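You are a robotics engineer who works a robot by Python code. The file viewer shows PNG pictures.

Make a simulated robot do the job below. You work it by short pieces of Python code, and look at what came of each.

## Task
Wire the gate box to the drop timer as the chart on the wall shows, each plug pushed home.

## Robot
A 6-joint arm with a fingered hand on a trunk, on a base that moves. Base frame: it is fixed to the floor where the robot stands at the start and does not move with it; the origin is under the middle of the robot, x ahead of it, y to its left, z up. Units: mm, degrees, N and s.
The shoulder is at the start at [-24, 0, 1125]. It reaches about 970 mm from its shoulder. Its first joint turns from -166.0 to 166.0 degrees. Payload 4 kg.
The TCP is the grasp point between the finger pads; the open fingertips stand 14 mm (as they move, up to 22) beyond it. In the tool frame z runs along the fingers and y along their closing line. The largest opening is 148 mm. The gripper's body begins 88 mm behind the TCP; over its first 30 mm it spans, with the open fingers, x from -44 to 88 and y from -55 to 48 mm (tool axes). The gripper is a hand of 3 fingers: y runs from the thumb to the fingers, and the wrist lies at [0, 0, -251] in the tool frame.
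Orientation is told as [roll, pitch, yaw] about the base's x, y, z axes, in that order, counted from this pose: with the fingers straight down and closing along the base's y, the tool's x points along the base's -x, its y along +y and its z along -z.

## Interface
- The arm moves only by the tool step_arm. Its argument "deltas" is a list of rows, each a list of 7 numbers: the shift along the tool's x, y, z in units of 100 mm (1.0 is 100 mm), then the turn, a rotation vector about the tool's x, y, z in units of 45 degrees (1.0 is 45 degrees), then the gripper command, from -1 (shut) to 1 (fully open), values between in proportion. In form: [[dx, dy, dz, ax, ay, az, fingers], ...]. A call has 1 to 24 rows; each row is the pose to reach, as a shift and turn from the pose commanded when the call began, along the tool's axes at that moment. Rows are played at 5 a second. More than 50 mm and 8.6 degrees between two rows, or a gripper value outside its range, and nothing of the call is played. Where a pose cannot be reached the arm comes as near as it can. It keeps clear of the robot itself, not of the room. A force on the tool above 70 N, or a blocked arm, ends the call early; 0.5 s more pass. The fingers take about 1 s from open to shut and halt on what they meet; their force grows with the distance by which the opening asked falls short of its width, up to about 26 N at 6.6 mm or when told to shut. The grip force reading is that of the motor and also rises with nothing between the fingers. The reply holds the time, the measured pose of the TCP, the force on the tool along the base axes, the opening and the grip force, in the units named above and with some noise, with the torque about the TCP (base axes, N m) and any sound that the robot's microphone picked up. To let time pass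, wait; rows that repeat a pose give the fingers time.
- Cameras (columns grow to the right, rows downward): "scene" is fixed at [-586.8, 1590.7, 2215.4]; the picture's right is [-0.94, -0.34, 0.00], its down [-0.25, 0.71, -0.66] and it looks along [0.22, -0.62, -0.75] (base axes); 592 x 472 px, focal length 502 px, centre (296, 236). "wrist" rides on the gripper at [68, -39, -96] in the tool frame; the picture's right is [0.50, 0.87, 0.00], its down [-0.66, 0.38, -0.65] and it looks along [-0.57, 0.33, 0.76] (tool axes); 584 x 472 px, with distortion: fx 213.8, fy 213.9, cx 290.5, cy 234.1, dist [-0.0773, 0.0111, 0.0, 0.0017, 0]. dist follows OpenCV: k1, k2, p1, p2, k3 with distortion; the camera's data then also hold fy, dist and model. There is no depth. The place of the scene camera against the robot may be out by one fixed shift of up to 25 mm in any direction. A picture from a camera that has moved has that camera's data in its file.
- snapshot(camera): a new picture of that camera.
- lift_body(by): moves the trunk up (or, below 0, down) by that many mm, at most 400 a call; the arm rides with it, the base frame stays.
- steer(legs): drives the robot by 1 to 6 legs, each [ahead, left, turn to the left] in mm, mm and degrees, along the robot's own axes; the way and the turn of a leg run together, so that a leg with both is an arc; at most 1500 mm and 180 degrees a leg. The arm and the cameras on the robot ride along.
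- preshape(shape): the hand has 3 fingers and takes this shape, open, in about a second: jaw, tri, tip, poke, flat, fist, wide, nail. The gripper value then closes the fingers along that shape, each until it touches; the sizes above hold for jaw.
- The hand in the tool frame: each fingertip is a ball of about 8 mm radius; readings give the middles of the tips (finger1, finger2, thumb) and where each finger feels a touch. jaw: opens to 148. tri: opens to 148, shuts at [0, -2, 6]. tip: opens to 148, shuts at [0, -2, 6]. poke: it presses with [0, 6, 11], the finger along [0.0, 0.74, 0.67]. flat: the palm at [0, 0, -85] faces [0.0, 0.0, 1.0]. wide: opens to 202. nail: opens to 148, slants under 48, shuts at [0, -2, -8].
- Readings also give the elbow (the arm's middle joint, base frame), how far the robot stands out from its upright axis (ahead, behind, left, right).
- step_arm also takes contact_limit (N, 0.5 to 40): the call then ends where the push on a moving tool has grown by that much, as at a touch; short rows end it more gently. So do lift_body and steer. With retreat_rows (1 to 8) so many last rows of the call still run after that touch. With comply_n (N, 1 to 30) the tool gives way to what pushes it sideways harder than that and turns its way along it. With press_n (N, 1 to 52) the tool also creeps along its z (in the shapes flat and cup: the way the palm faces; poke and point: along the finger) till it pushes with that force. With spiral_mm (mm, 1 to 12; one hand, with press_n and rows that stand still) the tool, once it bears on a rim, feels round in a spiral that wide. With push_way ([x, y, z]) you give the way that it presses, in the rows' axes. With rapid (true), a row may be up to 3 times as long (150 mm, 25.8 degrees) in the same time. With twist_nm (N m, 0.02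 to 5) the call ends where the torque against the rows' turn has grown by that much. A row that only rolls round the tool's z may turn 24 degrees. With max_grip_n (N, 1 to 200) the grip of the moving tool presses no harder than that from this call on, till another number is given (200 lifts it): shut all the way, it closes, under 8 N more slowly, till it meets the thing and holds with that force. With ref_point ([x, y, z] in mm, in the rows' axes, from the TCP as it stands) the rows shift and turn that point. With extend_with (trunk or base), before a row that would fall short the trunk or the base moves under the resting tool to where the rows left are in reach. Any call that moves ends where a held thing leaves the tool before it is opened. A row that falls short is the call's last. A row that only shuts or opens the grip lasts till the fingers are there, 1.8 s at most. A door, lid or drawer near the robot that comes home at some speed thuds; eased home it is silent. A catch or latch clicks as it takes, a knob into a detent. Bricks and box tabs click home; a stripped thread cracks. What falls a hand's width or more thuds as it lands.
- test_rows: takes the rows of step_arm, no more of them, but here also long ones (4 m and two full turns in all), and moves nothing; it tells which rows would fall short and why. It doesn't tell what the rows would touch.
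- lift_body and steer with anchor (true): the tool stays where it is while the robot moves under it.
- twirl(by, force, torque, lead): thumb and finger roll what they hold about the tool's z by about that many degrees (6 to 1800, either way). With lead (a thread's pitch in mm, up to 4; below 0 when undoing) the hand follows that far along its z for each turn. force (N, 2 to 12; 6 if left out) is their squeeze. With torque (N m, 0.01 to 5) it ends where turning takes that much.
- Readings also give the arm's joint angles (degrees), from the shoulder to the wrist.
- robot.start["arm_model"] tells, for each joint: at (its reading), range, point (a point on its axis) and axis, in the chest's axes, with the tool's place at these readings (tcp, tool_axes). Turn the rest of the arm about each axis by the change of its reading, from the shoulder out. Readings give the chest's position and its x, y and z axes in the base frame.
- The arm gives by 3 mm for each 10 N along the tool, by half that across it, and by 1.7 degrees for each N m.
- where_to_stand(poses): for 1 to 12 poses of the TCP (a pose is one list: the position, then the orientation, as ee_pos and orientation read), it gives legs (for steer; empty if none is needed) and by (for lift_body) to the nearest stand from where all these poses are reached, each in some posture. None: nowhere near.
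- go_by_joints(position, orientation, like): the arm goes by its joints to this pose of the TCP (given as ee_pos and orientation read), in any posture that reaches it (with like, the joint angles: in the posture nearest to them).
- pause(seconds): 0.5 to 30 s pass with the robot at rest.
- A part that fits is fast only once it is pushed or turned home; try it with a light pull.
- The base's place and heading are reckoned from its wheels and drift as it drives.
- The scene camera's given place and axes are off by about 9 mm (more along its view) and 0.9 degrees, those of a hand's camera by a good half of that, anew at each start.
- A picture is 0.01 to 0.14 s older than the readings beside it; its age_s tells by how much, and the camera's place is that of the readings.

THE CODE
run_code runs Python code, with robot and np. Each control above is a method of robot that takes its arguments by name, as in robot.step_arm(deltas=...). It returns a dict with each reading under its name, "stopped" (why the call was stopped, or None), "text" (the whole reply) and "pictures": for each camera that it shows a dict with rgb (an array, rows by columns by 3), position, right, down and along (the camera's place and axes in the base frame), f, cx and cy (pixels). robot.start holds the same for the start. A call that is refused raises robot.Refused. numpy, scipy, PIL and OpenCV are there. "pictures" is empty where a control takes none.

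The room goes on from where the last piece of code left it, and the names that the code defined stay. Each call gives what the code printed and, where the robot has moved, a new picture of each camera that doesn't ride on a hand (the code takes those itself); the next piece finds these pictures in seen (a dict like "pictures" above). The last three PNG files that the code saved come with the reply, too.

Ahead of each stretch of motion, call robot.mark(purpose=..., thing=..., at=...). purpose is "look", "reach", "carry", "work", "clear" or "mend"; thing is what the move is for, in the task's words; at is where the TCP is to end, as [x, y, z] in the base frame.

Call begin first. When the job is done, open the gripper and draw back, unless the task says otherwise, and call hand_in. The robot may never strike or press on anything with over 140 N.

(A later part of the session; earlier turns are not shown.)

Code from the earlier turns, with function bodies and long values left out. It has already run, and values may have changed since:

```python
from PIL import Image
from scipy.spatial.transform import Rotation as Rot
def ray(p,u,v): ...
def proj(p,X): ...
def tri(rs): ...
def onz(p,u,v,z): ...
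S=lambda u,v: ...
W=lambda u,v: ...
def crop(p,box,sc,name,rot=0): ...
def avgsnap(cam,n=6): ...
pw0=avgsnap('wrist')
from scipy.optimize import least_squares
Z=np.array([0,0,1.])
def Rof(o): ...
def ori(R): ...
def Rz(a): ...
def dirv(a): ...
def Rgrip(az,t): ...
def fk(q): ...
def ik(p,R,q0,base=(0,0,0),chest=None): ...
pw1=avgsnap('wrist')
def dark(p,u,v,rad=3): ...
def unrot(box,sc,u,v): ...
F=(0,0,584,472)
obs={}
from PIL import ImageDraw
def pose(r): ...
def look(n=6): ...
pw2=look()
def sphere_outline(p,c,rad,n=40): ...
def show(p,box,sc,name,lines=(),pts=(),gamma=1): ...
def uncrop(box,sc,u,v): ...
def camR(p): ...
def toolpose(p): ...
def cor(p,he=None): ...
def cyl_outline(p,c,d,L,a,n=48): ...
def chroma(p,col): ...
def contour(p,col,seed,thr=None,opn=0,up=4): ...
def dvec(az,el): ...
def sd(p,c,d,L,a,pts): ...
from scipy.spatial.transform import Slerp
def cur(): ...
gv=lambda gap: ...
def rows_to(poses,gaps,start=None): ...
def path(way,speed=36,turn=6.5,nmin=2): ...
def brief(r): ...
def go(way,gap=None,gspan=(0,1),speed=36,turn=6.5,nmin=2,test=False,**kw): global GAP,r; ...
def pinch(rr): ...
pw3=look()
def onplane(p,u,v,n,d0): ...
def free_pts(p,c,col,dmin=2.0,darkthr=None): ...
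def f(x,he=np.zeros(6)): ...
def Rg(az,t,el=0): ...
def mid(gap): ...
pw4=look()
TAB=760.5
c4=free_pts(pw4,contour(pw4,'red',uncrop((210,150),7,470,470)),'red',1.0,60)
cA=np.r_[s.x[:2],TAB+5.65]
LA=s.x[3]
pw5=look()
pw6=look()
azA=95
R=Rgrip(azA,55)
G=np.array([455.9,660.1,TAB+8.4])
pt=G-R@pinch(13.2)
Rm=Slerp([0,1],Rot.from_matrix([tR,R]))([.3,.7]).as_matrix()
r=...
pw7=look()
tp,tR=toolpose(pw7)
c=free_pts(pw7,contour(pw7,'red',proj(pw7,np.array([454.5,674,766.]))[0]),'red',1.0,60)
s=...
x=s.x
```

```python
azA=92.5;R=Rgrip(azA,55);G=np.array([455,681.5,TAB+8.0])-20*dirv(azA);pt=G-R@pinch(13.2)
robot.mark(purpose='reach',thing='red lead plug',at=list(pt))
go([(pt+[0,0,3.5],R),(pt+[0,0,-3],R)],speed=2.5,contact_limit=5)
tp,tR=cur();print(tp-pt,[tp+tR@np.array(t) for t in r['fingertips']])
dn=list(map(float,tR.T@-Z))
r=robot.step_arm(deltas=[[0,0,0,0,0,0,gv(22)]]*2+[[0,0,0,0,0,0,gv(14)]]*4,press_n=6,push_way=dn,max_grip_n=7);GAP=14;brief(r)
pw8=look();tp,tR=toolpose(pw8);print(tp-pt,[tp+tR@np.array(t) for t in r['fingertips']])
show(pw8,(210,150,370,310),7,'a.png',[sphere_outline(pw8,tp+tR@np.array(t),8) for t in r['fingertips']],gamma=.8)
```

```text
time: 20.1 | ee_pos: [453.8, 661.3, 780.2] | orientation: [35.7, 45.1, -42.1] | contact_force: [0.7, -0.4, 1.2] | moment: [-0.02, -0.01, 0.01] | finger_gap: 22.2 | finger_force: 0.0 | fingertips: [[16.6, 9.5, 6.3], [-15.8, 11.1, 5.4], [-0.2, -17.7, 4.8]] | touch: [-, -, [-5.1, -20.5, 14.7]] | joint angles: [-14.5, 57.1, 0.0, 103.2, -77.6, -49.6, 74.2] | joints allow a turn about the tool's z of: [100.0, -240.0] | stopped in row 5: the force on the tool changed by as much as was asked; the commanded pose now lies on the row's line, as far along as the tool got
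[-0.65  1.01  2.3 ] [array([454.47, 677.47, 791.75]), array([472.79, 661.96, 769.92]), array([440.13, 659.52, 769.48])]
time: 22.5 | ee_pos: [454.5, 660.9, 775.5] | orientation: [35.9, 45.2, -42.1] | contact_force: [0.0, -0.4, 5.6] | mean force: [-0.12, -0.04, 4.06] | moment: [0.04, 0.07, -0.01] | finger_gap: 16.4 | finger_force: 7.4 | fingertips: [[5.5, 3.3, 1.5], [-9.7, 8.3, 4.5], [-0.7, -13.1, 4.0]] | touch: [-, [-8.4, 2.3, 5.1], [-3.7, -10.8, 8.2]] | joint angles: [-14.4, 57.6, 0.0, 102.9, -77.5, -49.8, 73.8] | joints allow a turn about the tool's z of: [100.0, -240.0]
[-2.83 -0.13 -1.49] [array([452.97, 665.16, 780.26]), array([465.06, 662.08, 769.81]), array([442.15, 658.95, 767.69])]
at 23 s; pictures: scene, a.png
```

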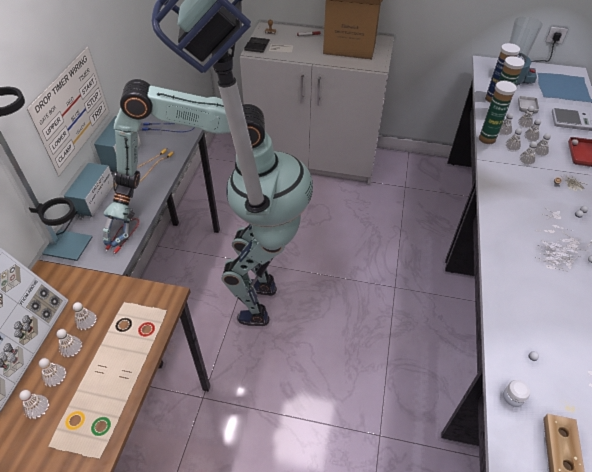

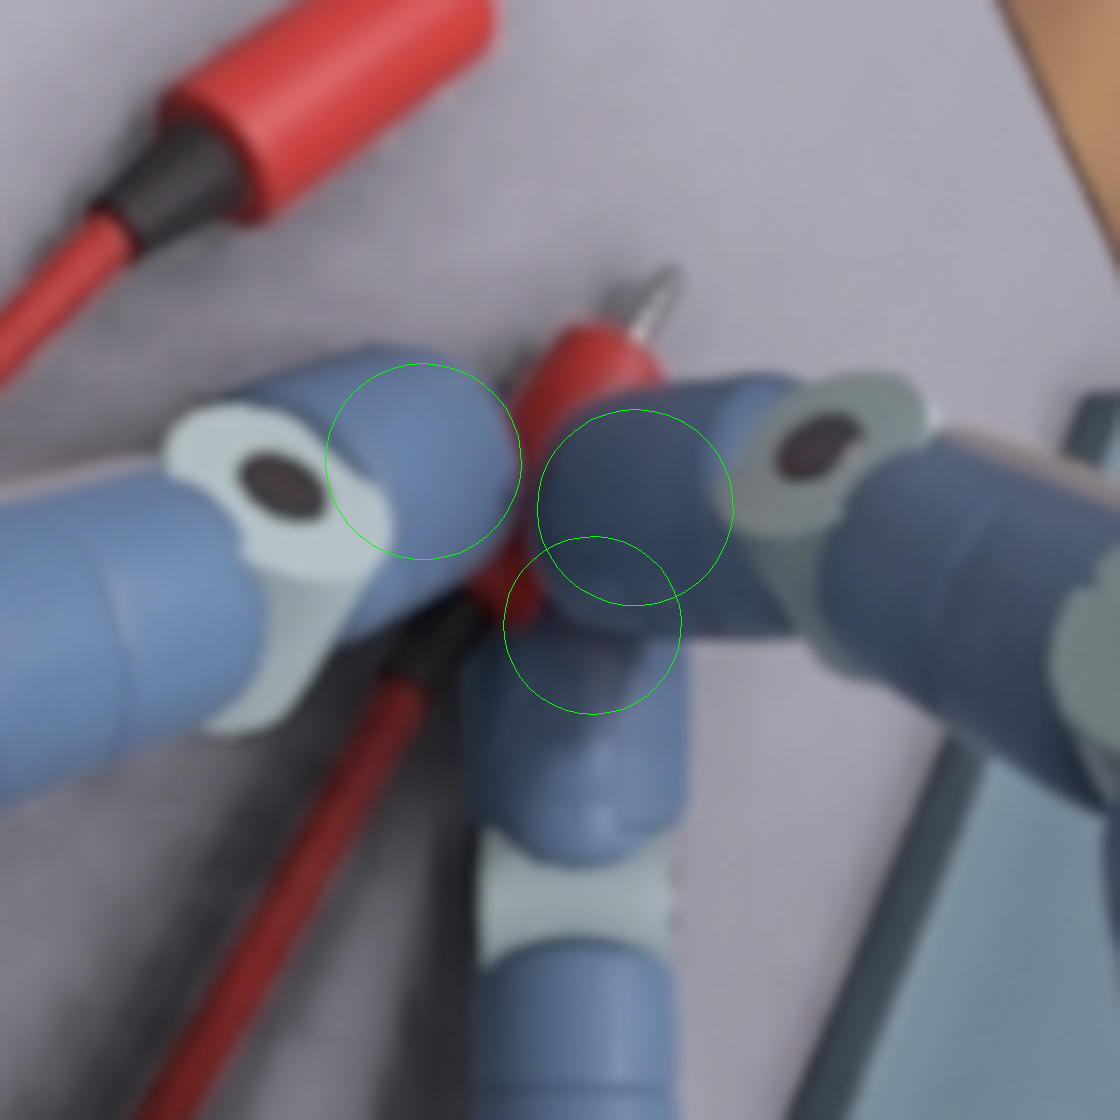

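```python
robot.mark(purpose='carry',thing='red lead plug',at=list(tp+[0,0,30]))
go([(tp+[0,0,30],tR)],speed=8)
pw9=look();tp,tR=toolpose(pw9);print([tp+tR@np.array(t) for t in r['fingertips']])
show(pw9,(210,150,370,310),7,'a.png',[sphere_outline(pw9,tp+tR@np.array(t),8) for t in r['fingertips']],gamma=.8)
crop(avgsnap('scene'),(90,205,160,265),14,'c.png')
```

```text
time: 24.0 | ee_pos: [453.7, 660.2, 804.4] | orientation: [35.6, 45.1, -42.0] | contact_force: [0.3, -0.3, 0.2] | moment: [-0.04, 0.02, 0.01] | finger_gap: 14.9 | finger_force: 3.3 | fingertips: [[9.3, 6.5, 4.0], [-12.0, 6.5, 5.1], [-0.3, -14.6, 5.4]] | touch: [-, [-10.3, 0.2, 6.4], [-5.1, -11.1, 6.3]] | joint angles: [-14.5, 53.5, 0.0, 105.4, -78.7, -49.3, 75.9] | joints allow a turn about the tool's z of: [90.0, -240.0]
[array([454.51, 670.46, 810.47]), array([465.61, 661.28, 794.74]), array([441.51, 660.2 , 794.19])]
at 24 s; pictures: scene, a.png, c.png
```

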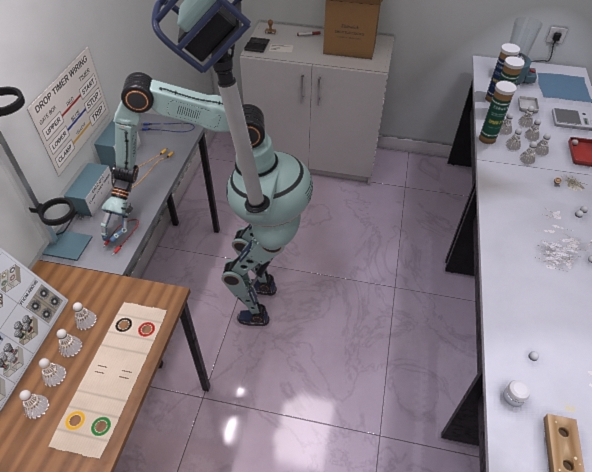

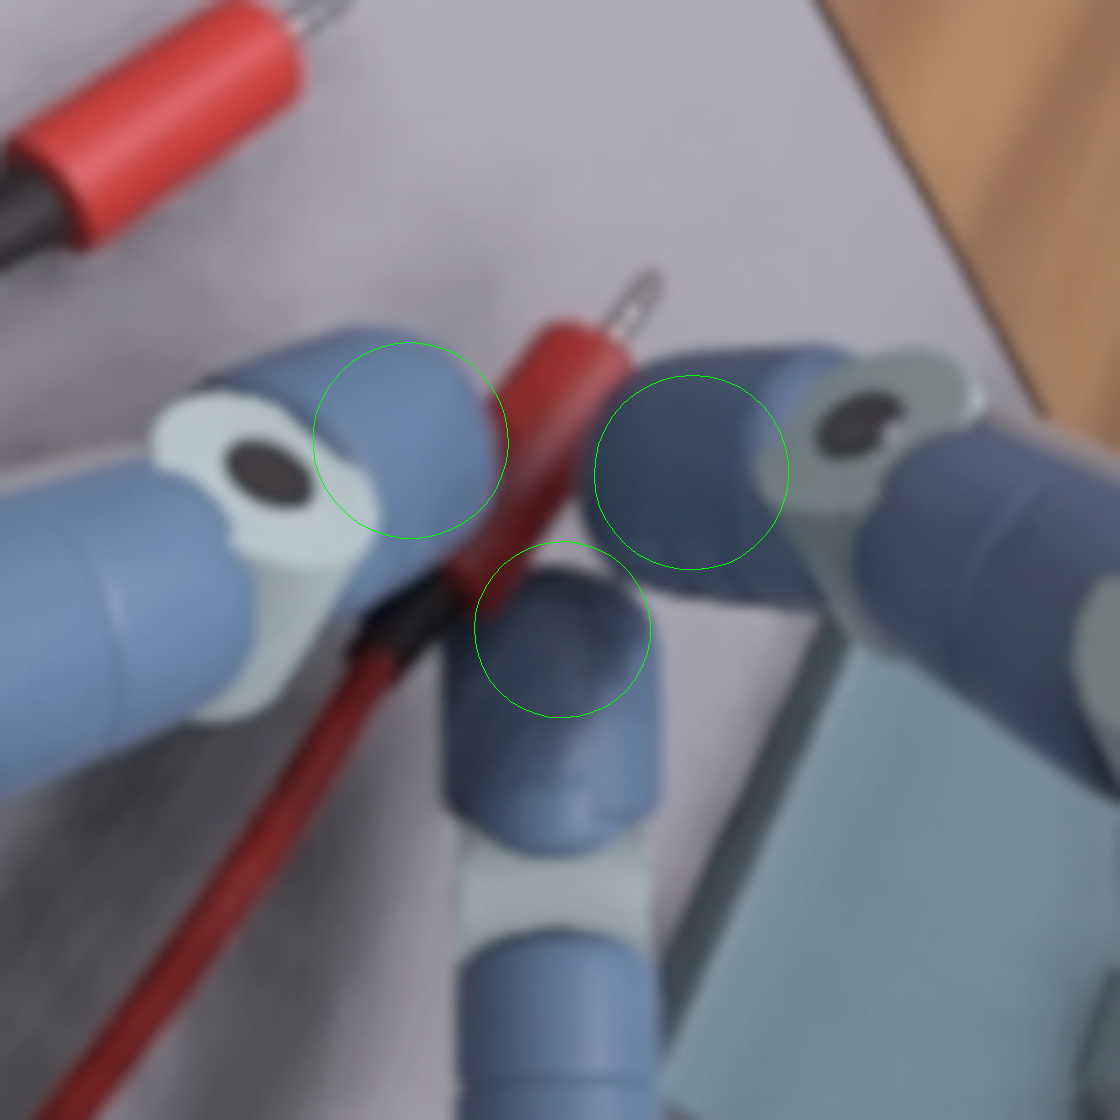

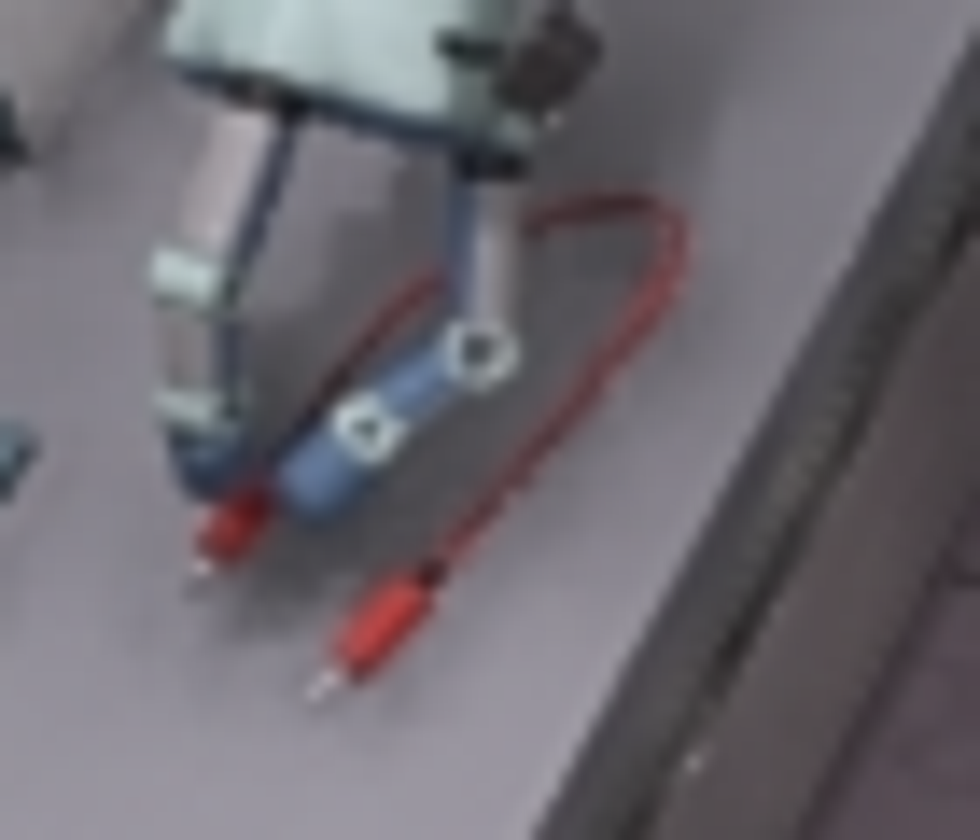

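```python
r=robot.step_arm(deltas=[[0,0,0,0,0,0,gv(9)]]*3,max_grip_n=7);GAP=9;brief(r)
pw10=look();tp,tR=toolpose(pw10);print([tp+tR@np.array(t) for t in r['fingertips']])
show(pw10,(210,150,370,310),7,'a.png',[sphere_outline(pw10,tp+tR@np.array(t),8) for t in r['fingertips']],gamma=.8)
```

```text
time: 24.7 | ee_pos: [453.7, 660.4, 804.3] | orientation: [35.7, 45.1, -42.2] | contact_force: [0.5, 0.1, 0.5] | mean force: [-0.12, -0.02, -0.29] | moment: [-0.01, 0.05, 0.01] | finger_gap: 14.8 | finger_force: 3.7 | fingertips: [[9.3, 6.5, 4.0], [-12.0, 6.5, 5.1], [-0.3, -14.6, 5.4]] | touch: [-, [-10.2, 0.3, 6.8], [-4.7, -11.4, 5.8]] | joint angles: [-14.5, 53.5, 0.0, 105.4, -78.7, -49.3, 75.9] | joints allow a turn about the tool's z of: [90.0, -240.0]
[array([454.52, 670.67, 810.39]), array([465.62, 661.5 , 794.66]), array([441.52, 660.41, 794.1 ])]
at 25 s; pictures: scene, a.png
```

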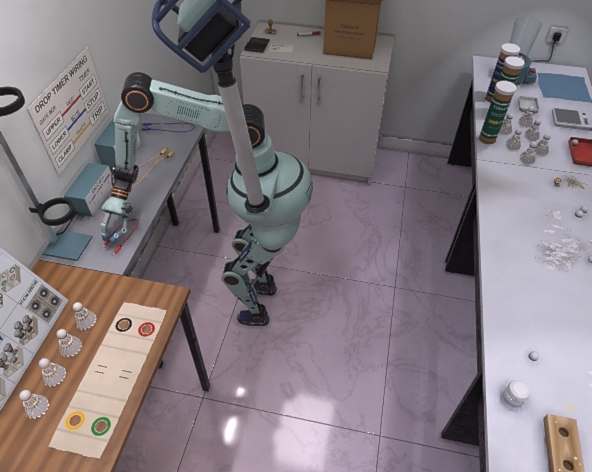

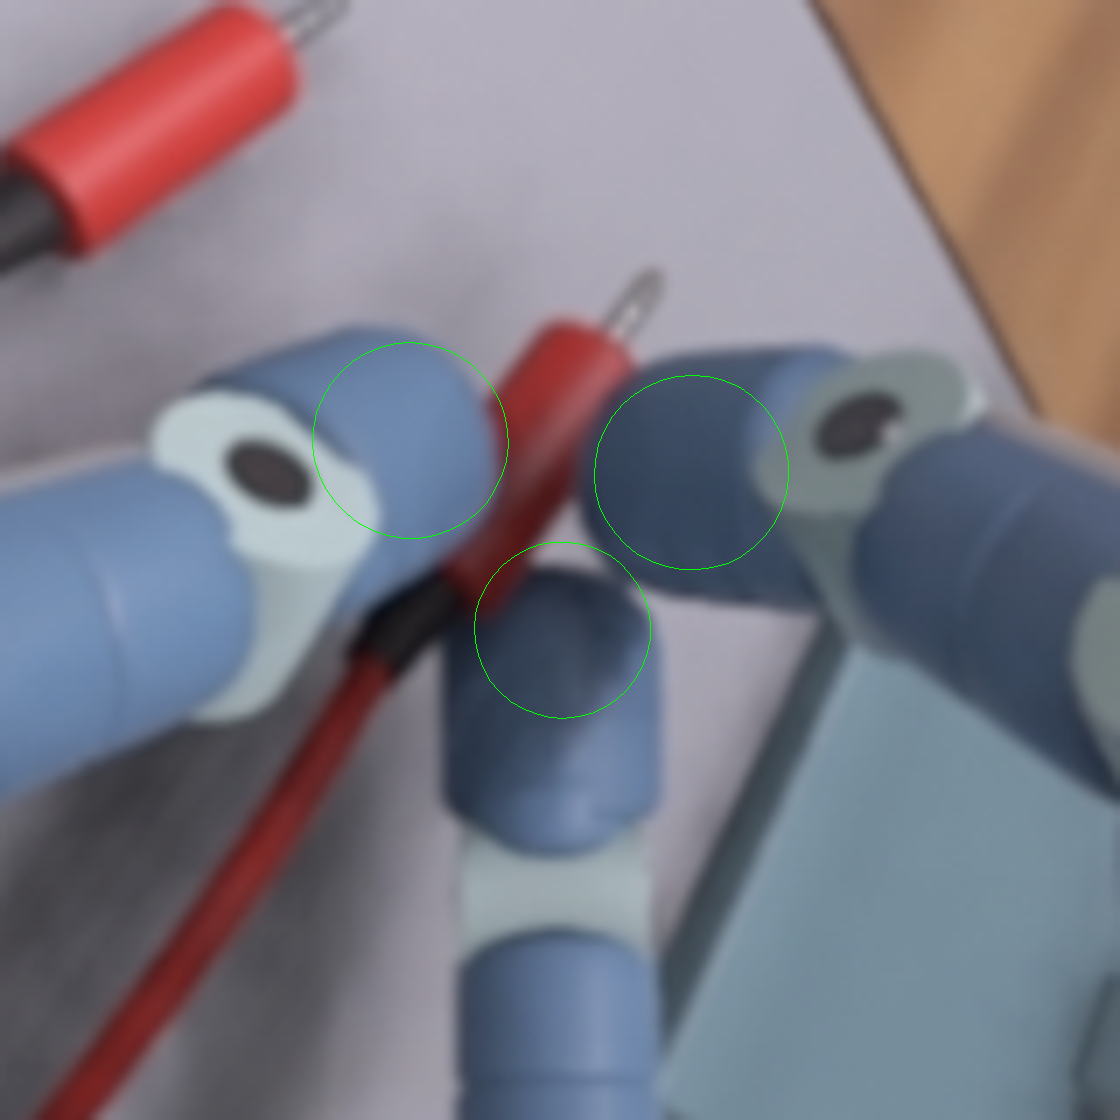

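```python
PIN=np.array([-6.15,-4.05,5.25])
def gp(G,az,t=55,P=None):
    R=Rgrip(az,t);return (np.array(G,float)-R@(PIN if P is None else P),R)
HOLE={'CLAMP':np.array([606.4,526.7,797.]),'LOWER':np.array([614,465,798.]),'UPPER':np.array([623.8,406.6,797.]),'START':np.array([641.7,255,801.5]),'STOP':np.array([651,195.6,801.5]),'TRIP':np.array([659,136,801.5])}
way=[gp([500,622,822],58),gp([535,520,825],22),gp([556,380,820],10),gp(HOLE['START']-62*dirv(8.5)+[0,0,4],8.5)]
go(way,speed=32,turn=6.5,test=True)
robot.mark(purpose='carry',thing='red lead plug to START',at=list(way[-1][0]))
go(way,speed=32,turn=6.5)
pw11=look();tp,tR=toolpose(pw11);print(tp-way[-1][0])
show(pw11,(210,120,370,280),7,'a.png',pts=proj(pw11,HOLE['START']),gamma=.8)
show(pw11,F,2,'b.png',pts=proj(pw11,np.array(list(HOLE.values()))))
```

```text
23 every row is in reach
fingertips at the last pose, as now bent (base frame): [[589.0, 246.0, 822.0], [581.0, 234.0, 806.0], [577.0, 258.0, 806.0]]
time: 29.7 | ee_pos: [580.4, 244.6, 814.5] | orientation: [35.2, 45.3, -126.5] | contact_force: [-0.7, 0.2, 0.4] | moment: [0.02, -0.02, -0.01] | finger_gap: 13.4 | finger_force: 3.6 | fingertips: [[8.9, 5.1, 2.9], [-11.5, 6.1, 5.1], [0.3, -14.4, 6.3]] | touch: [-, [-8.5, 0.5, 6.6], [-4.1, -10.9, 6.6]] | joint angles: [16.8, 48.1, 0.0, 129.2, -16.5, -60.1, 61.3] | joints allow a turn about the tool's z of: [110.0, -230.0]
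[-0.86 -0.24  0.18]
at 30 s; pictures: scene, a.png, b.png
```

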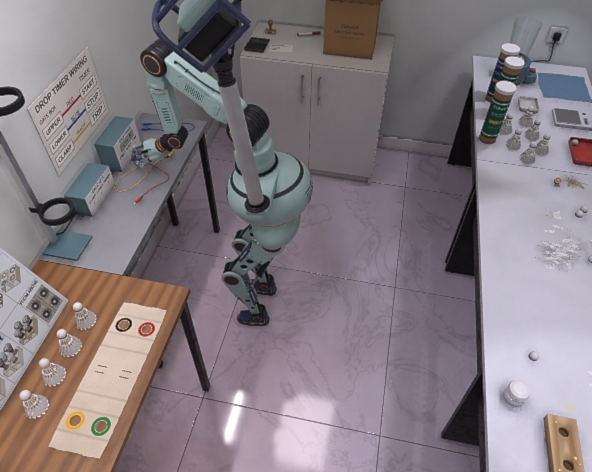

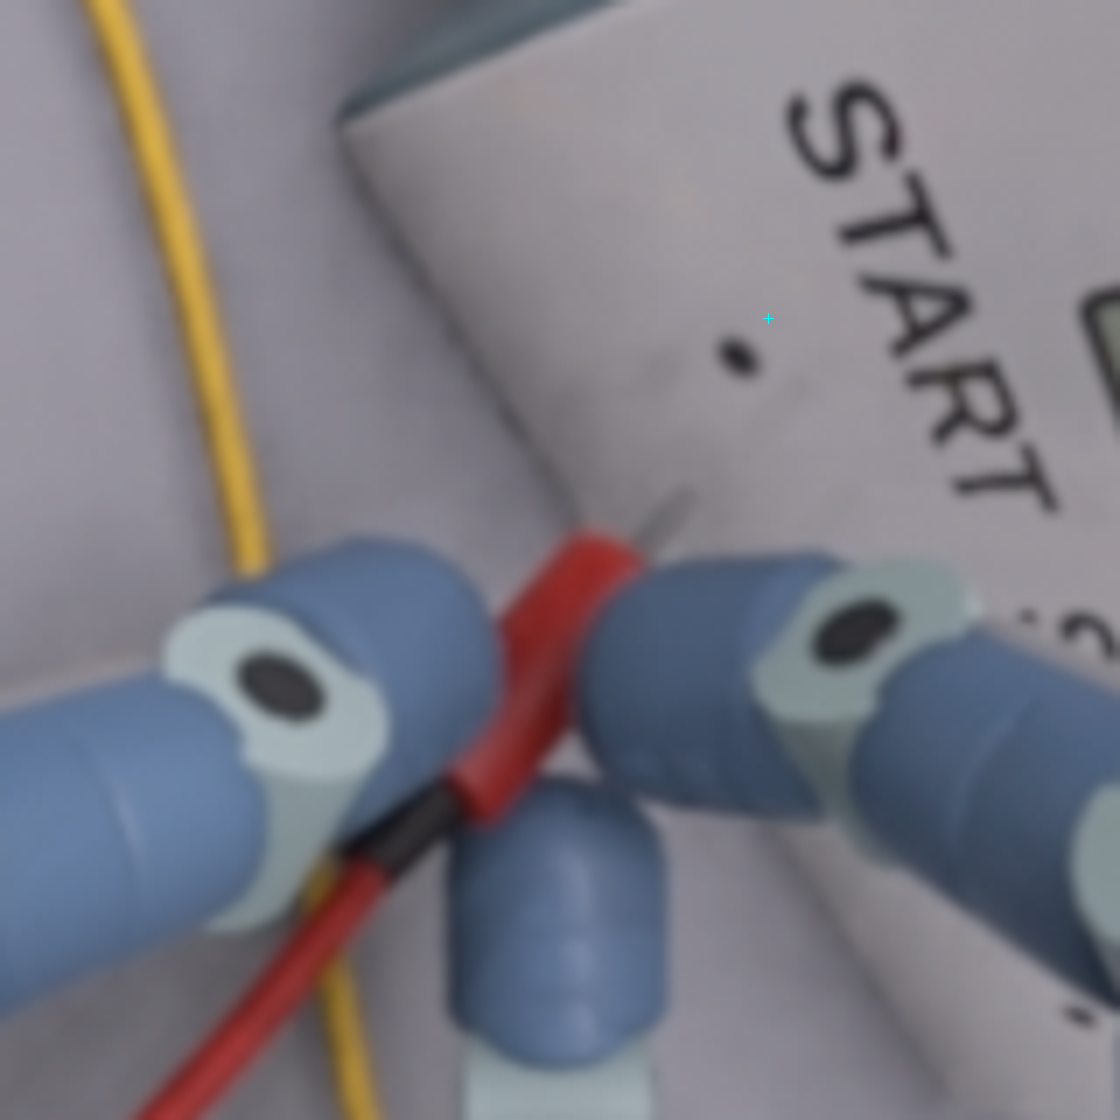

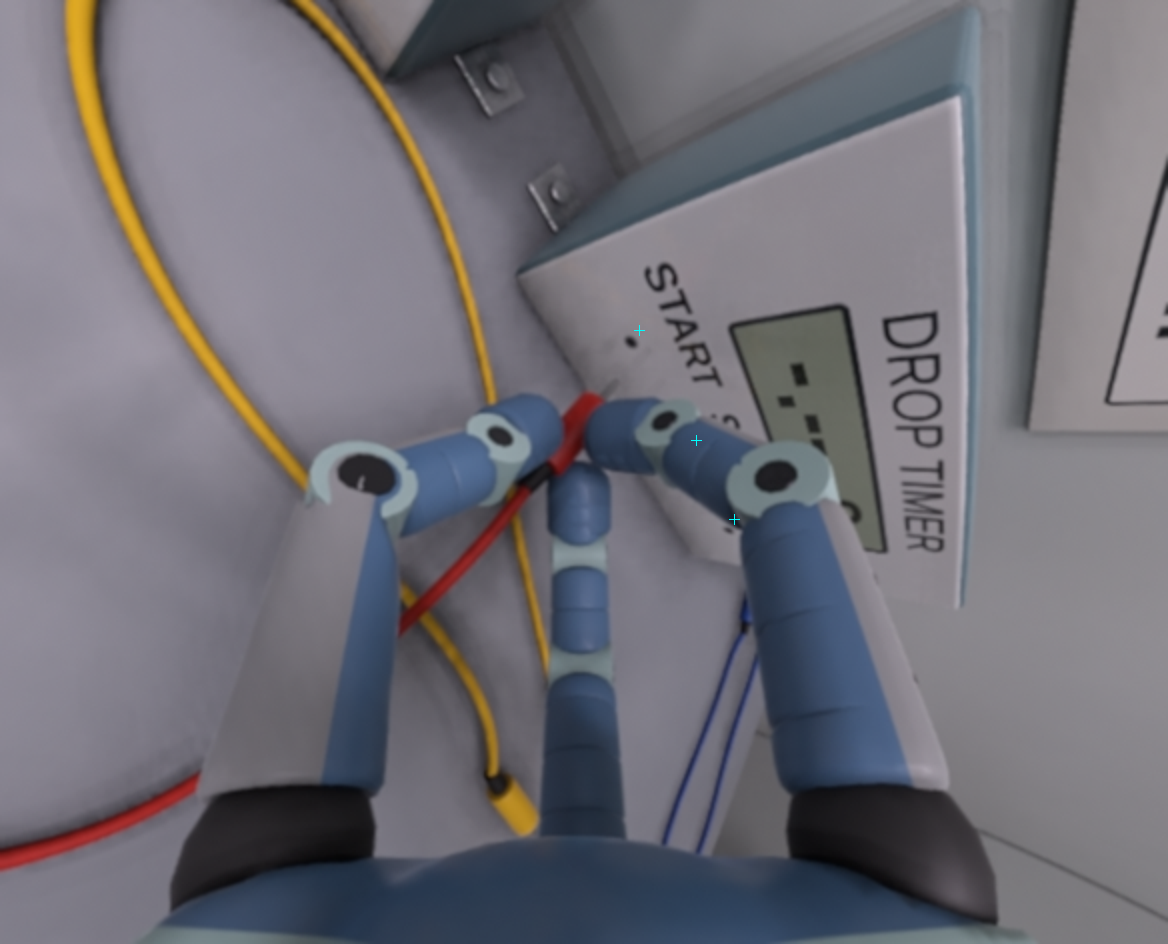

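```python
def mosaic(items,name,half=10,sc=14,cols=4,gamma=.8):
    W_=2*half*sc;rows=(len(items)+cols-1)//cols;M=Image.new('RGB',(cols*W_,rows*W_))
    for i,(lab,p,uv) in enumerate(items):
        u0,v0=int(round(uv[0])),int(round(uv[1]));a=np.pad(p.get('f32',p['rgb']).astype(float),((half,half),(half,half),(0,0)),mode='edge')[v0:v0+2*half,u0:u0+2*half]
        a=(a-a.min())/(a.max()-a.min()+1e-6);im=Image.fromarray((255*a**gamma).astype(np.uint8)).resize((W_,W_),Image.BICUBIC);d=ImageDraw.Draw(im)
        x,y=(uv[0]-u0+half+.5)*sc-.5,(uv[1]-v0+half+.5)*sc-.5
        d.line([(x-7,y),(x+7,y)],fill=(0,255,0));d.line([(x,y-7),(x,y+7)],fill=(0,255,0));d.text((3,3),lab,fill=(255,0,255));M.paste(im,((i%cols)*W_,(i//cols)*W_))
    M.save(name)
U2=lambda u,v:uncrop(F,2,u,v);UR=lambda u,v:unrot(F,2,u,v)
V={0:pw0,1:pw1,2:pw2,3:pw3,4:pw4,11:pw11}
obs['START'][11]=dark(pw11,*U2(631,342),rad=5);obs['TRIP'][11]=dark(pw11,*U2(728,531))
obs['timTL']={1:UR(697,402),11:U2(959,96)};obs['timBL']={1:UR(677,494),11:U2(518,275)};obs['timBR']={1:UR(852,575),11:U2(692,556)}
obs['dispTL']={1:UR(730,439),11:U2(845,305)};obs['dispBL']={1:UR(723,463),11:U2(731,325)};obs['dispTR']={1:UR(864,490),11:U2(886,551)}
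obs['gateBR']={1:UR(618,468),11:U2(386,79)}
obs['gateTL']={1:UR(477,350),2:UR(454,254)};obs['gateTLb']={1:UR(524,320),2:UR(397,246)}
obs['standR']={1:UR(411,402),2:UR(568,484),4:U2(666,591)};obs['standL']={1:UR(357,379),2:UR(506,637)}
items=[(k+' '+str(v),V[v],uv) for k in obs for v,uv in obs[k].items() if k not in HOLE]
mosaic(items[:12],'a.png');mosaic(items[12:],'b.png')
```

```text
at 30 s; pictures: a.png, b.png
```

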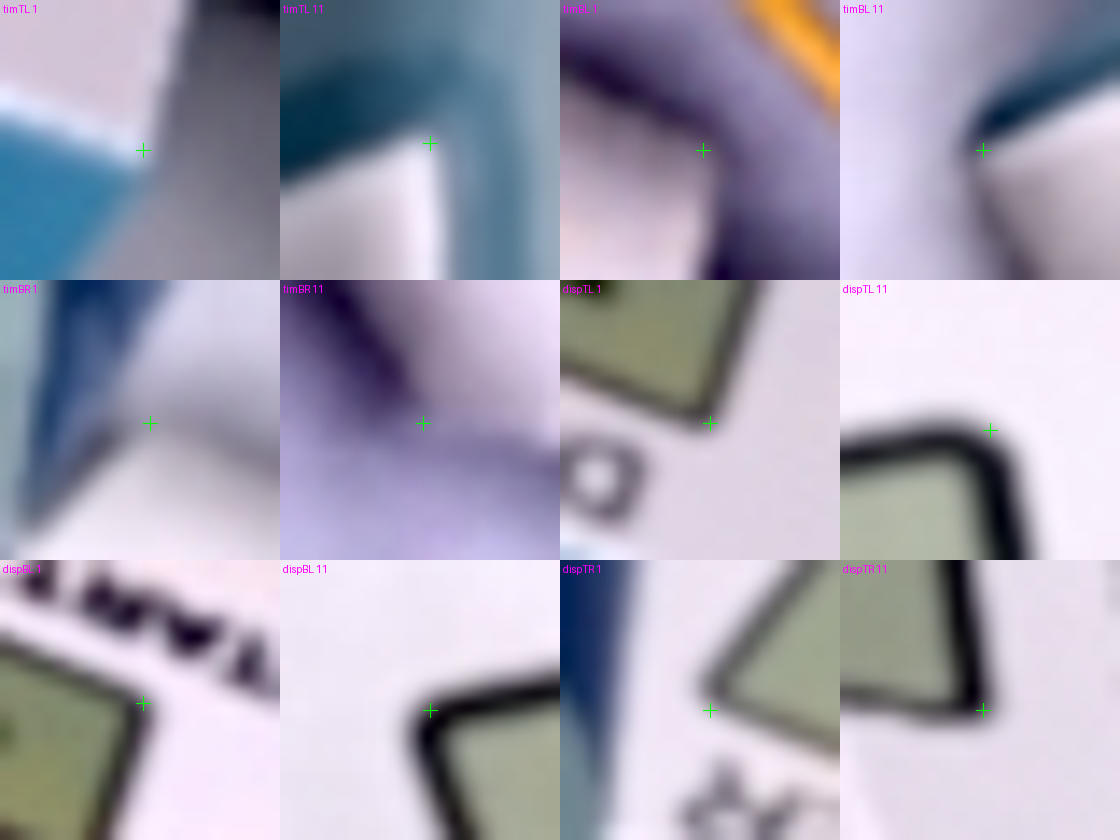

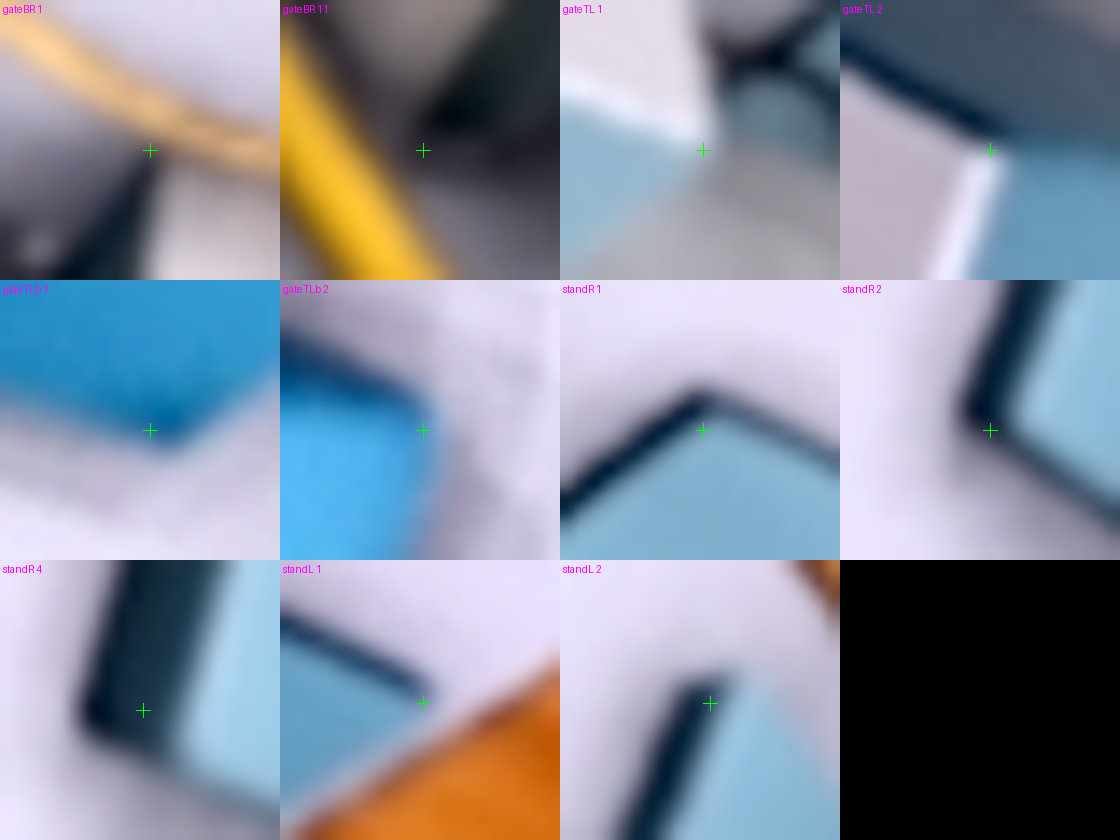

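```python
adj={('timTL',1):(10,26),('timTL',11):(13,-18),('timBL',1):(19,-15),('timBL',11):(-8,2),('timBR',1):(-20,-3),('timBR',11):(-8,-3),('dispTL',1):(-4,3),('dispTL',11):(-8,4),('dispBL',1):(3,3),('dispBL',11):(-10,6),('dispTR',1):(-4,-17),('dispTR',11):(-6,3),('gateTL',1):(13,5),('gateTL',2):(20,0),('gateTLb',1):(25,28),('gateTLb',2):(20,-18),('standR',1):(2,-18),('standR',2):(13,-2),('standR',4):(27,55),('standL',1):(12,5),('standL',2):(33,-38)}
for (k,v),d_ in adj.items(): obs[k][v]=tuple(np.array(obs[k][v])+np.array(d_)/14)
del obs['gateBR']
obs['timTR']={11:U2(959,607)}
TIM=['START','STOP','TRIP','timTL','timBL','timBR','dispTL','dispBL','dispTR','timTR'];GAT=['CLAMP','LOWER','UPPER','gateTL']
def pert(p,e):
    q=dict(p);tp,_=toolpose(p);Rm=Rot.from_rotvec(np.radians(e[3:])).as_matrix()
    q['position']=tp+Rm@(p['position']-tp)+e[:3]
    for k in('right','down','along'): q[k]=Rm@p[k]
    return q
def BA(verbose=True,extra=None):
    names=list(obs);vs=sorted({v for k in obs for v in obs[k]})
    X0=[]
    for k in names:
        if len(obs[k])>1: X0.append(tri([ray(V[v],*uv) for v,uv in obs[k].items()])[0])
        else: v,uv=list(obs[k].items())[0];X0.append(onplane(V[v],*uv,dirv(8.5),HOLE['START']@dirv(8.5)))
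    x0=np.r_[np.zeros(6),8.5,672,8,672,TAB,np.ravel(X0),np.zeros(6*len(vs))]
    def f(x):
        he=x[:6];X=dict(zip(names,x[11:11+3*len(names)].reshape(-1,3)));E=dict(zip(vs,x[11+3*len(names):].reshape(-1,6)))
        C={v:cor(pert(V[v],E[v]),he) for v in vs};res=[he[:3]/3.5,he[3:]/.45]
        for v in vs: res+=[E[v]/(np.array([5,5,1,.1,.1,.6]) if v==0 else np.array([.7,.7,.7,.12,.12,.12]))]
        for k in names:
            for v,uv in obs[k].items(): res.append((proj(C[v],X[k])[0]-uv)/(.3 if k in HOLE or k.startswith('disp') else .7))
        res.append([(X[k]@dirv(x[6])-x[7])/.3 for k in TIM if k in X]+[(X[k]@dirv(x[8])-x[9])/.3 for k in GAT if k in X])
        res.append(np.array([X['START'][2]-X['STOP'][2],X['START'][2]-X['TRIP'][2],X['CLAMP'][2]-X['LOWER'][2],X['CLAMP'][2]-X['UPPER'][2],X['dispTL'][2]-X['dispTR'][2],X['timTL'][2]-X['timTR'][2],X['timBL'][2]-x[10],X['timBR'][2]-x[10],(X['dispTL']-X['dispBL'])@dirv(x[6]+90),(X['timTL']-X['timBL'])@dirv(x[6]+90)])/.2)
        res.append([(x[10]-759.7)/1.0])
        if extra: res.append(extra(x,X))
        return np.concatenate(res)
    s=least_squares(f,x0,loss='soft_l1',f_scale=2);x=s.x;sg=np.sqrt(np.diag(np.linalg.inv(s.jac.T@s.jac)))
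    X=dict(zip(names,x[11:11+3*len(names)].reshape(-1,3)))
    if verbose:
        print('he',x[:6],sg[:6],'\nplanes',x[6:11],sg[6:11],'rms',np.sqrt((s.fun**2).mean()))
        for i,k in enumerate(names): print(k,X[k],sg[11+3*i:14+3*i])
        print(dict(zip(vs,x[11+3*len(names):].reshape(-1,6))))
    return x,X
xb,XB=BA()
```

```text
he [ 0.7  -0.28  2.17 -0.06  0.3   0.26] [1.38 0.98 1.9  0.16 0.23 0.17] 
planes [  7.44 669.13   8.2  675.78 760.05] [0.31 1.41 0.62 4.89 0.98] rms 0.5375941379086847
CLAMP [607.04 525.07 793.06] [2.16 2.2  2.45]
LOWER [615.73 465.55 793.11] [2.15 2.02 2.45]
UPPER [624.31 405.39 793.04] [2.29 1.81 2.46]
START [641.44 253.83 797.16] [1.19 0.8  1.28]
STOP [649.48 193.93 797.13] [1.22 1.01 1.29]
TRIP [657.5  134.25 797.32] [1.28 1.08 1.29]
timTL [636.72 292.12 896.57] [1.22 0.82 1.48]
timBL [636.8  292.11 760.09] [1.19 0.83 1.  ]
timBR [662.41  95.06 760.03] [1.43 1.7  1.  ]
dispTL [641.81 252.79 869.93] [1.18 0.83 1.37]
dispBL [641.81 252.74 836.71] [1.17 0.82 1.3 ]
dispTR [656.96 135.39 869.94] [1.3  1.04 1.37]
gateTL [602.08 559.9  857.28] [2.34 1.4  2.1 ]
gateTLb [689.9  571.72 856.87] [3.42 1.61 2.36]
standR [539.27 648.24 768.73] [2.8  1.68 2.94]
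standL [524.49 767.08 767.16] [4.45 6.17 5.71]
timTR [661.89  98.93 896.56] [1.45 1.98 1.48]
{0: array([-1.21,  1.75, -0.1 ,  0.01,  0.01, -0.34]), 1: array([-0.19, -0.03,  0.11,  0.  ,  0.02,  0.05]), 2: array([ 0.37,  0.07,  0.48,  0.  , -0.05,  0.  ]), 4: array([-0.26, -0.17, -0.46,  0.  ,  0.02, -0.01]), 11: array([ 0.11,  0.1 , -0.25,  0.07,  0.05, -0.02])}
at 30 s; pictures: none, as the robot has not moved
```

```python
HE=xb[:6].copy()
for k in HOLE: HOLE[k]=XB[k].copy()
AZT,AZG=7.5,8.2
def enh(p,box,sc,name,lines=(),pts=(),lo=None,hi=None):
    a=p['f32'];sub=a[box[1]:box[3],box[0]:box[2]]
    lo=np.percentile(sub,1) if lo is None else lo;hi=np.percentile(sub,99.5) if hi is None else hi
    q=dict(p);q['rgb']=(255*np.clip((a-lo)/(hi-lo),0,1)).astype(np.uint8);show(q,box,sc,name,lines,pts)
pw11=look(16)
enh(pw11,(255,160,335,250),12,'a.png')
enh(pw11,(290,160,330,205),24,'b.png',lo=90,hi=165)
p=cor(pw4)
c=c4;s=least_squares(lambda x:sd(p,np.r_[x[:2],760+5.65]-x[3]/2*dirv(x[2]),dirv(x[2]),x[3],x[4],c),[457,682,81.6,26,5.65],loss='soft_l1',f_scale=.3);print(s.x)
x=s.x;print('tip',(onz(p,*uncrop((240,175),10,583,143),765.65)-np.r_[x[:2],765.65])@dirv(x[2]))
show(pw4,(240,175,320,265),12,'c.png',[cyl_outline(p,np.r_[x[:2],765.65]-14*dirv(x[2]),dirv(x[2]),28,x[4])[0]],gamma=.7)
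```

```text
[456.8  684.38  81.85  26.14   5.68]
tip 13.944998903304812
at 30 s; pictures: a.png, b.png, c.png
```

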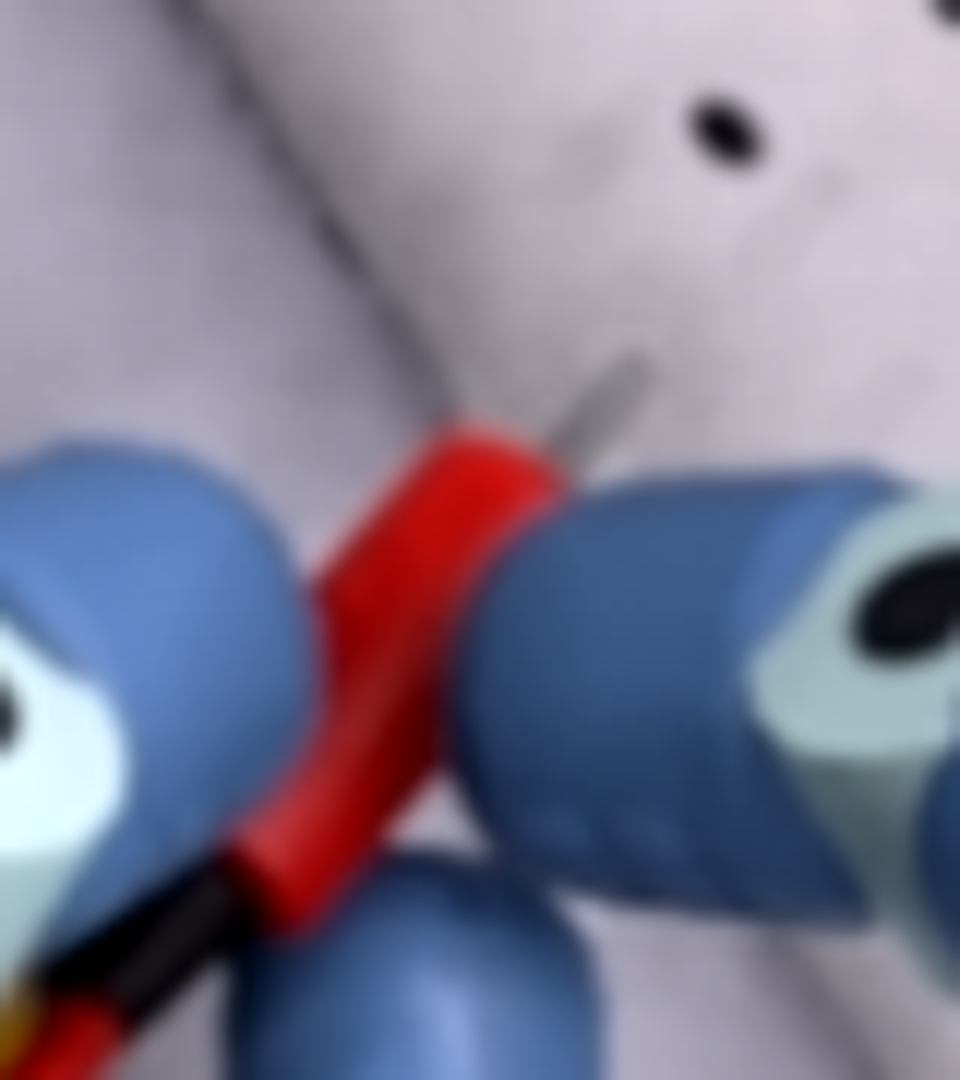

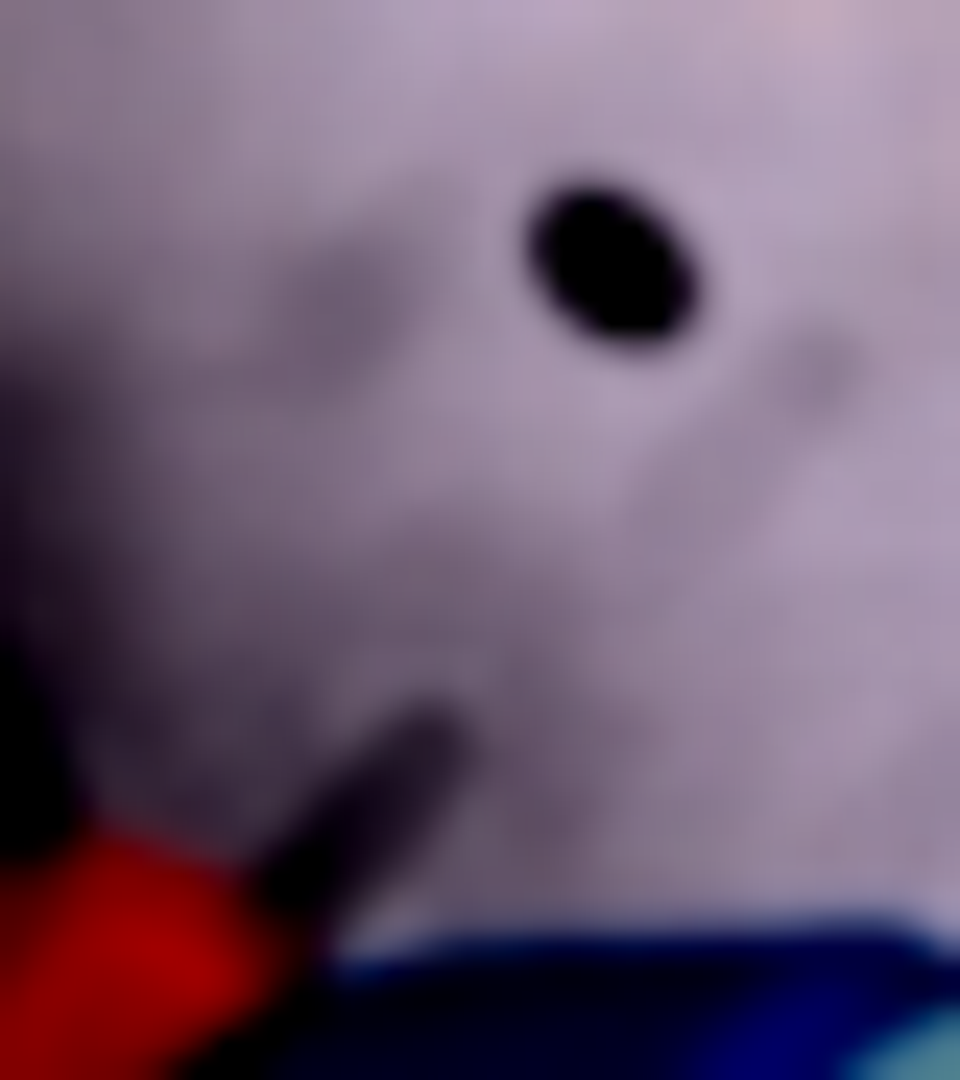

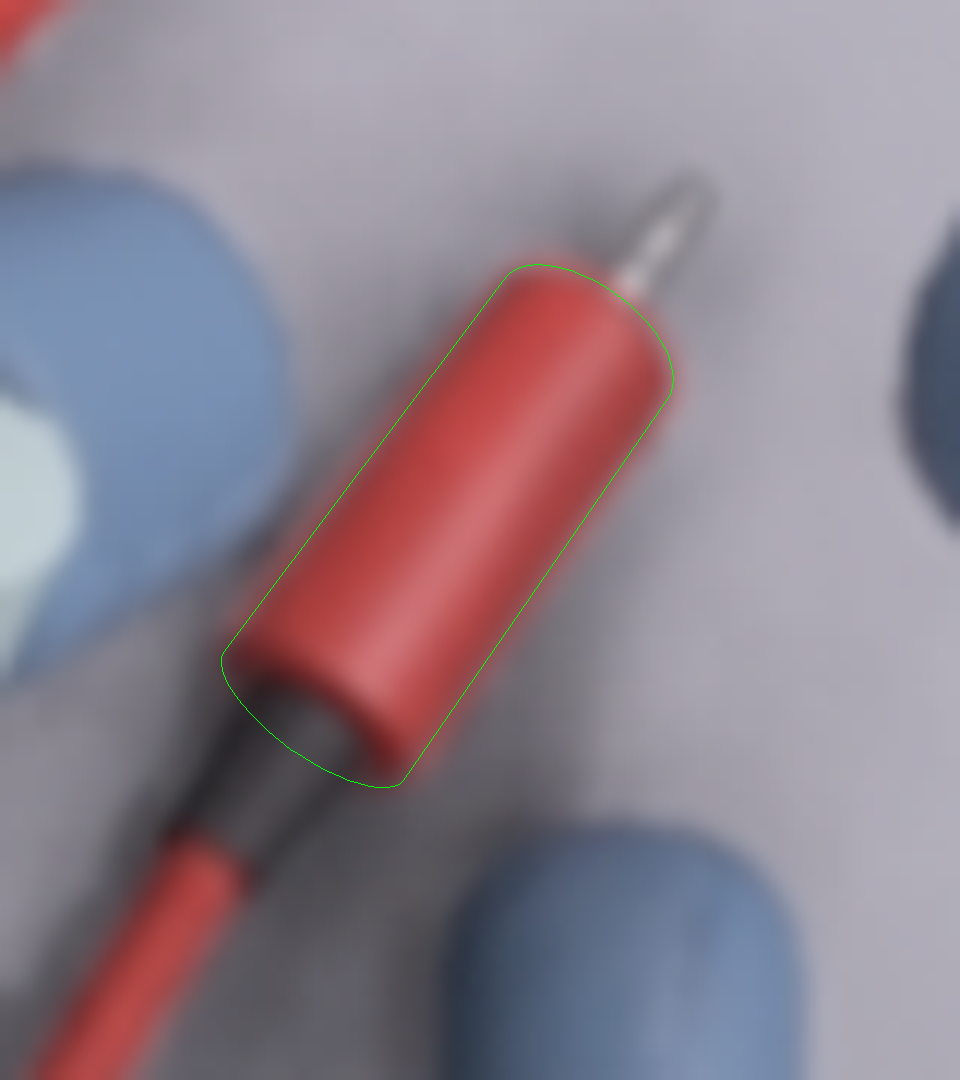

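```python
DIM={'red':(28,5.65,14.)}
def fit_hand(pw,col,seed,tip_uv,rear_uv=None,tips=None,extra_pts=None,name='a.png',box=(255,160,335,250),yawsig=4,cpts=None):
    p=cor(pw);tp,tR=toolpose(pw);L,a,PL=DIM[col];T=[tp+tR@np.array(t) for t in (tips or r['fingertips'])]
    M=(T[1]+T[2])/2;l=(T[2]-T[1]);l/=np.linalg.norm(l);az0=np.degrees(np.arctan2(l[1],l[0]))-90;l0=tR@np.array([.5,-.866,0]);az0=(az0+np.degrees(np.arctan2(l0[1],l0[0]))-90)/2
    c=free_pts(pw,contour(pw,col,seed),col,1.0,55) if cpts is None else cpts
    if extra_pts is not None: c=np.r_[c,extra_pts]
    def geo(x):
        d=dvec(x[3],x[4]);return x[:3],d
    def f(x):
        Fc,d=geo(x);res=[sd(p,Fc-L/2*d,d,L,a,c)/.35*np.sqrt(12/len(c))]
        if tip_uv is not None: res.append((proj(p,Fc+PL*d)[0]-tip_uv)/.4)
        if rear_uv is not None:
            Rc=Fc-L*d;w=p['position']-Rc;w-=d*(w@d);w/=np.linalg.norm(w);q=proj(p,np.array([Rc+w*(a-.7),Rc+w*(a-.7)+d]));e=q[1]-q[0];e/=np.linalg.norm(e)
            res.append([(q[0]-rear_uv)@e/.6])
        A=Fc+d*((M-Fc)@d)-M
        res.append([A@l/.8,(A[2]+3.3)/1.5,(x[3]-az0)/yawsig,x[4]/20]);return np.concatenate(res)
    s=least_squares(f,np.r_[M+20*dirv(az0)-[0,0,3],az0,0],loss='soft_l1',f_scale=2);x=s.x;Fc,d=geo(x);sg=np.sqrt(np.diag(np.linalg.inv(s.jac.T@s.jac)))
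    A=Fc+d*((M-Fc)@d)-M
    print('front',x[:3],'az %.1f el %.1f (pinch az %.1f)'%(x[3],x[4],az0),'sig',sg,'pinch behind front %.1f lat %.1f vert %.1f'%((Fc-M)@d,A@l,A[2]),'res',s.fun[-7:])
    show(pw,box,12,name,[cyl_outline(p,Fc-L/2*d,d,L,a)[0],proj(p,np.array([Fc,Fc+PL*d]))],pts=c[::4],gamma=.7)
    return tR.T@(Fc+PL*d-tp),tR.T@d
Bx=(255,160)
tipT,dT=fit_hand(pw11,'red',uncrop(Bx,12,430,560),np.array(uncrop((290,160),24,462,705)),np.array(uncrop(Bx,12,238,866)),extra_pts=np.array([uncrop(Bx,12,*q) for q in[(420,790),(395,825),(360,872),(330,915),(295,938)]]))
print(tipT,dT)
```

```text
front [626.34 237.82 776.4 ] az 15.7 el -4.6 (pinch az 7.4) sig [1.38 0.8  1.55 1.92 2.42] pinch behind front 44.5 lat -20.0 vert -25.8 res [-23.62  -2.07  14.2  -24.94 -15.02   2.07  -0.23]
[-4.96 11.91 70.95] [0.5  0.14 0.86]
at 30 s; pictures: a.png
```

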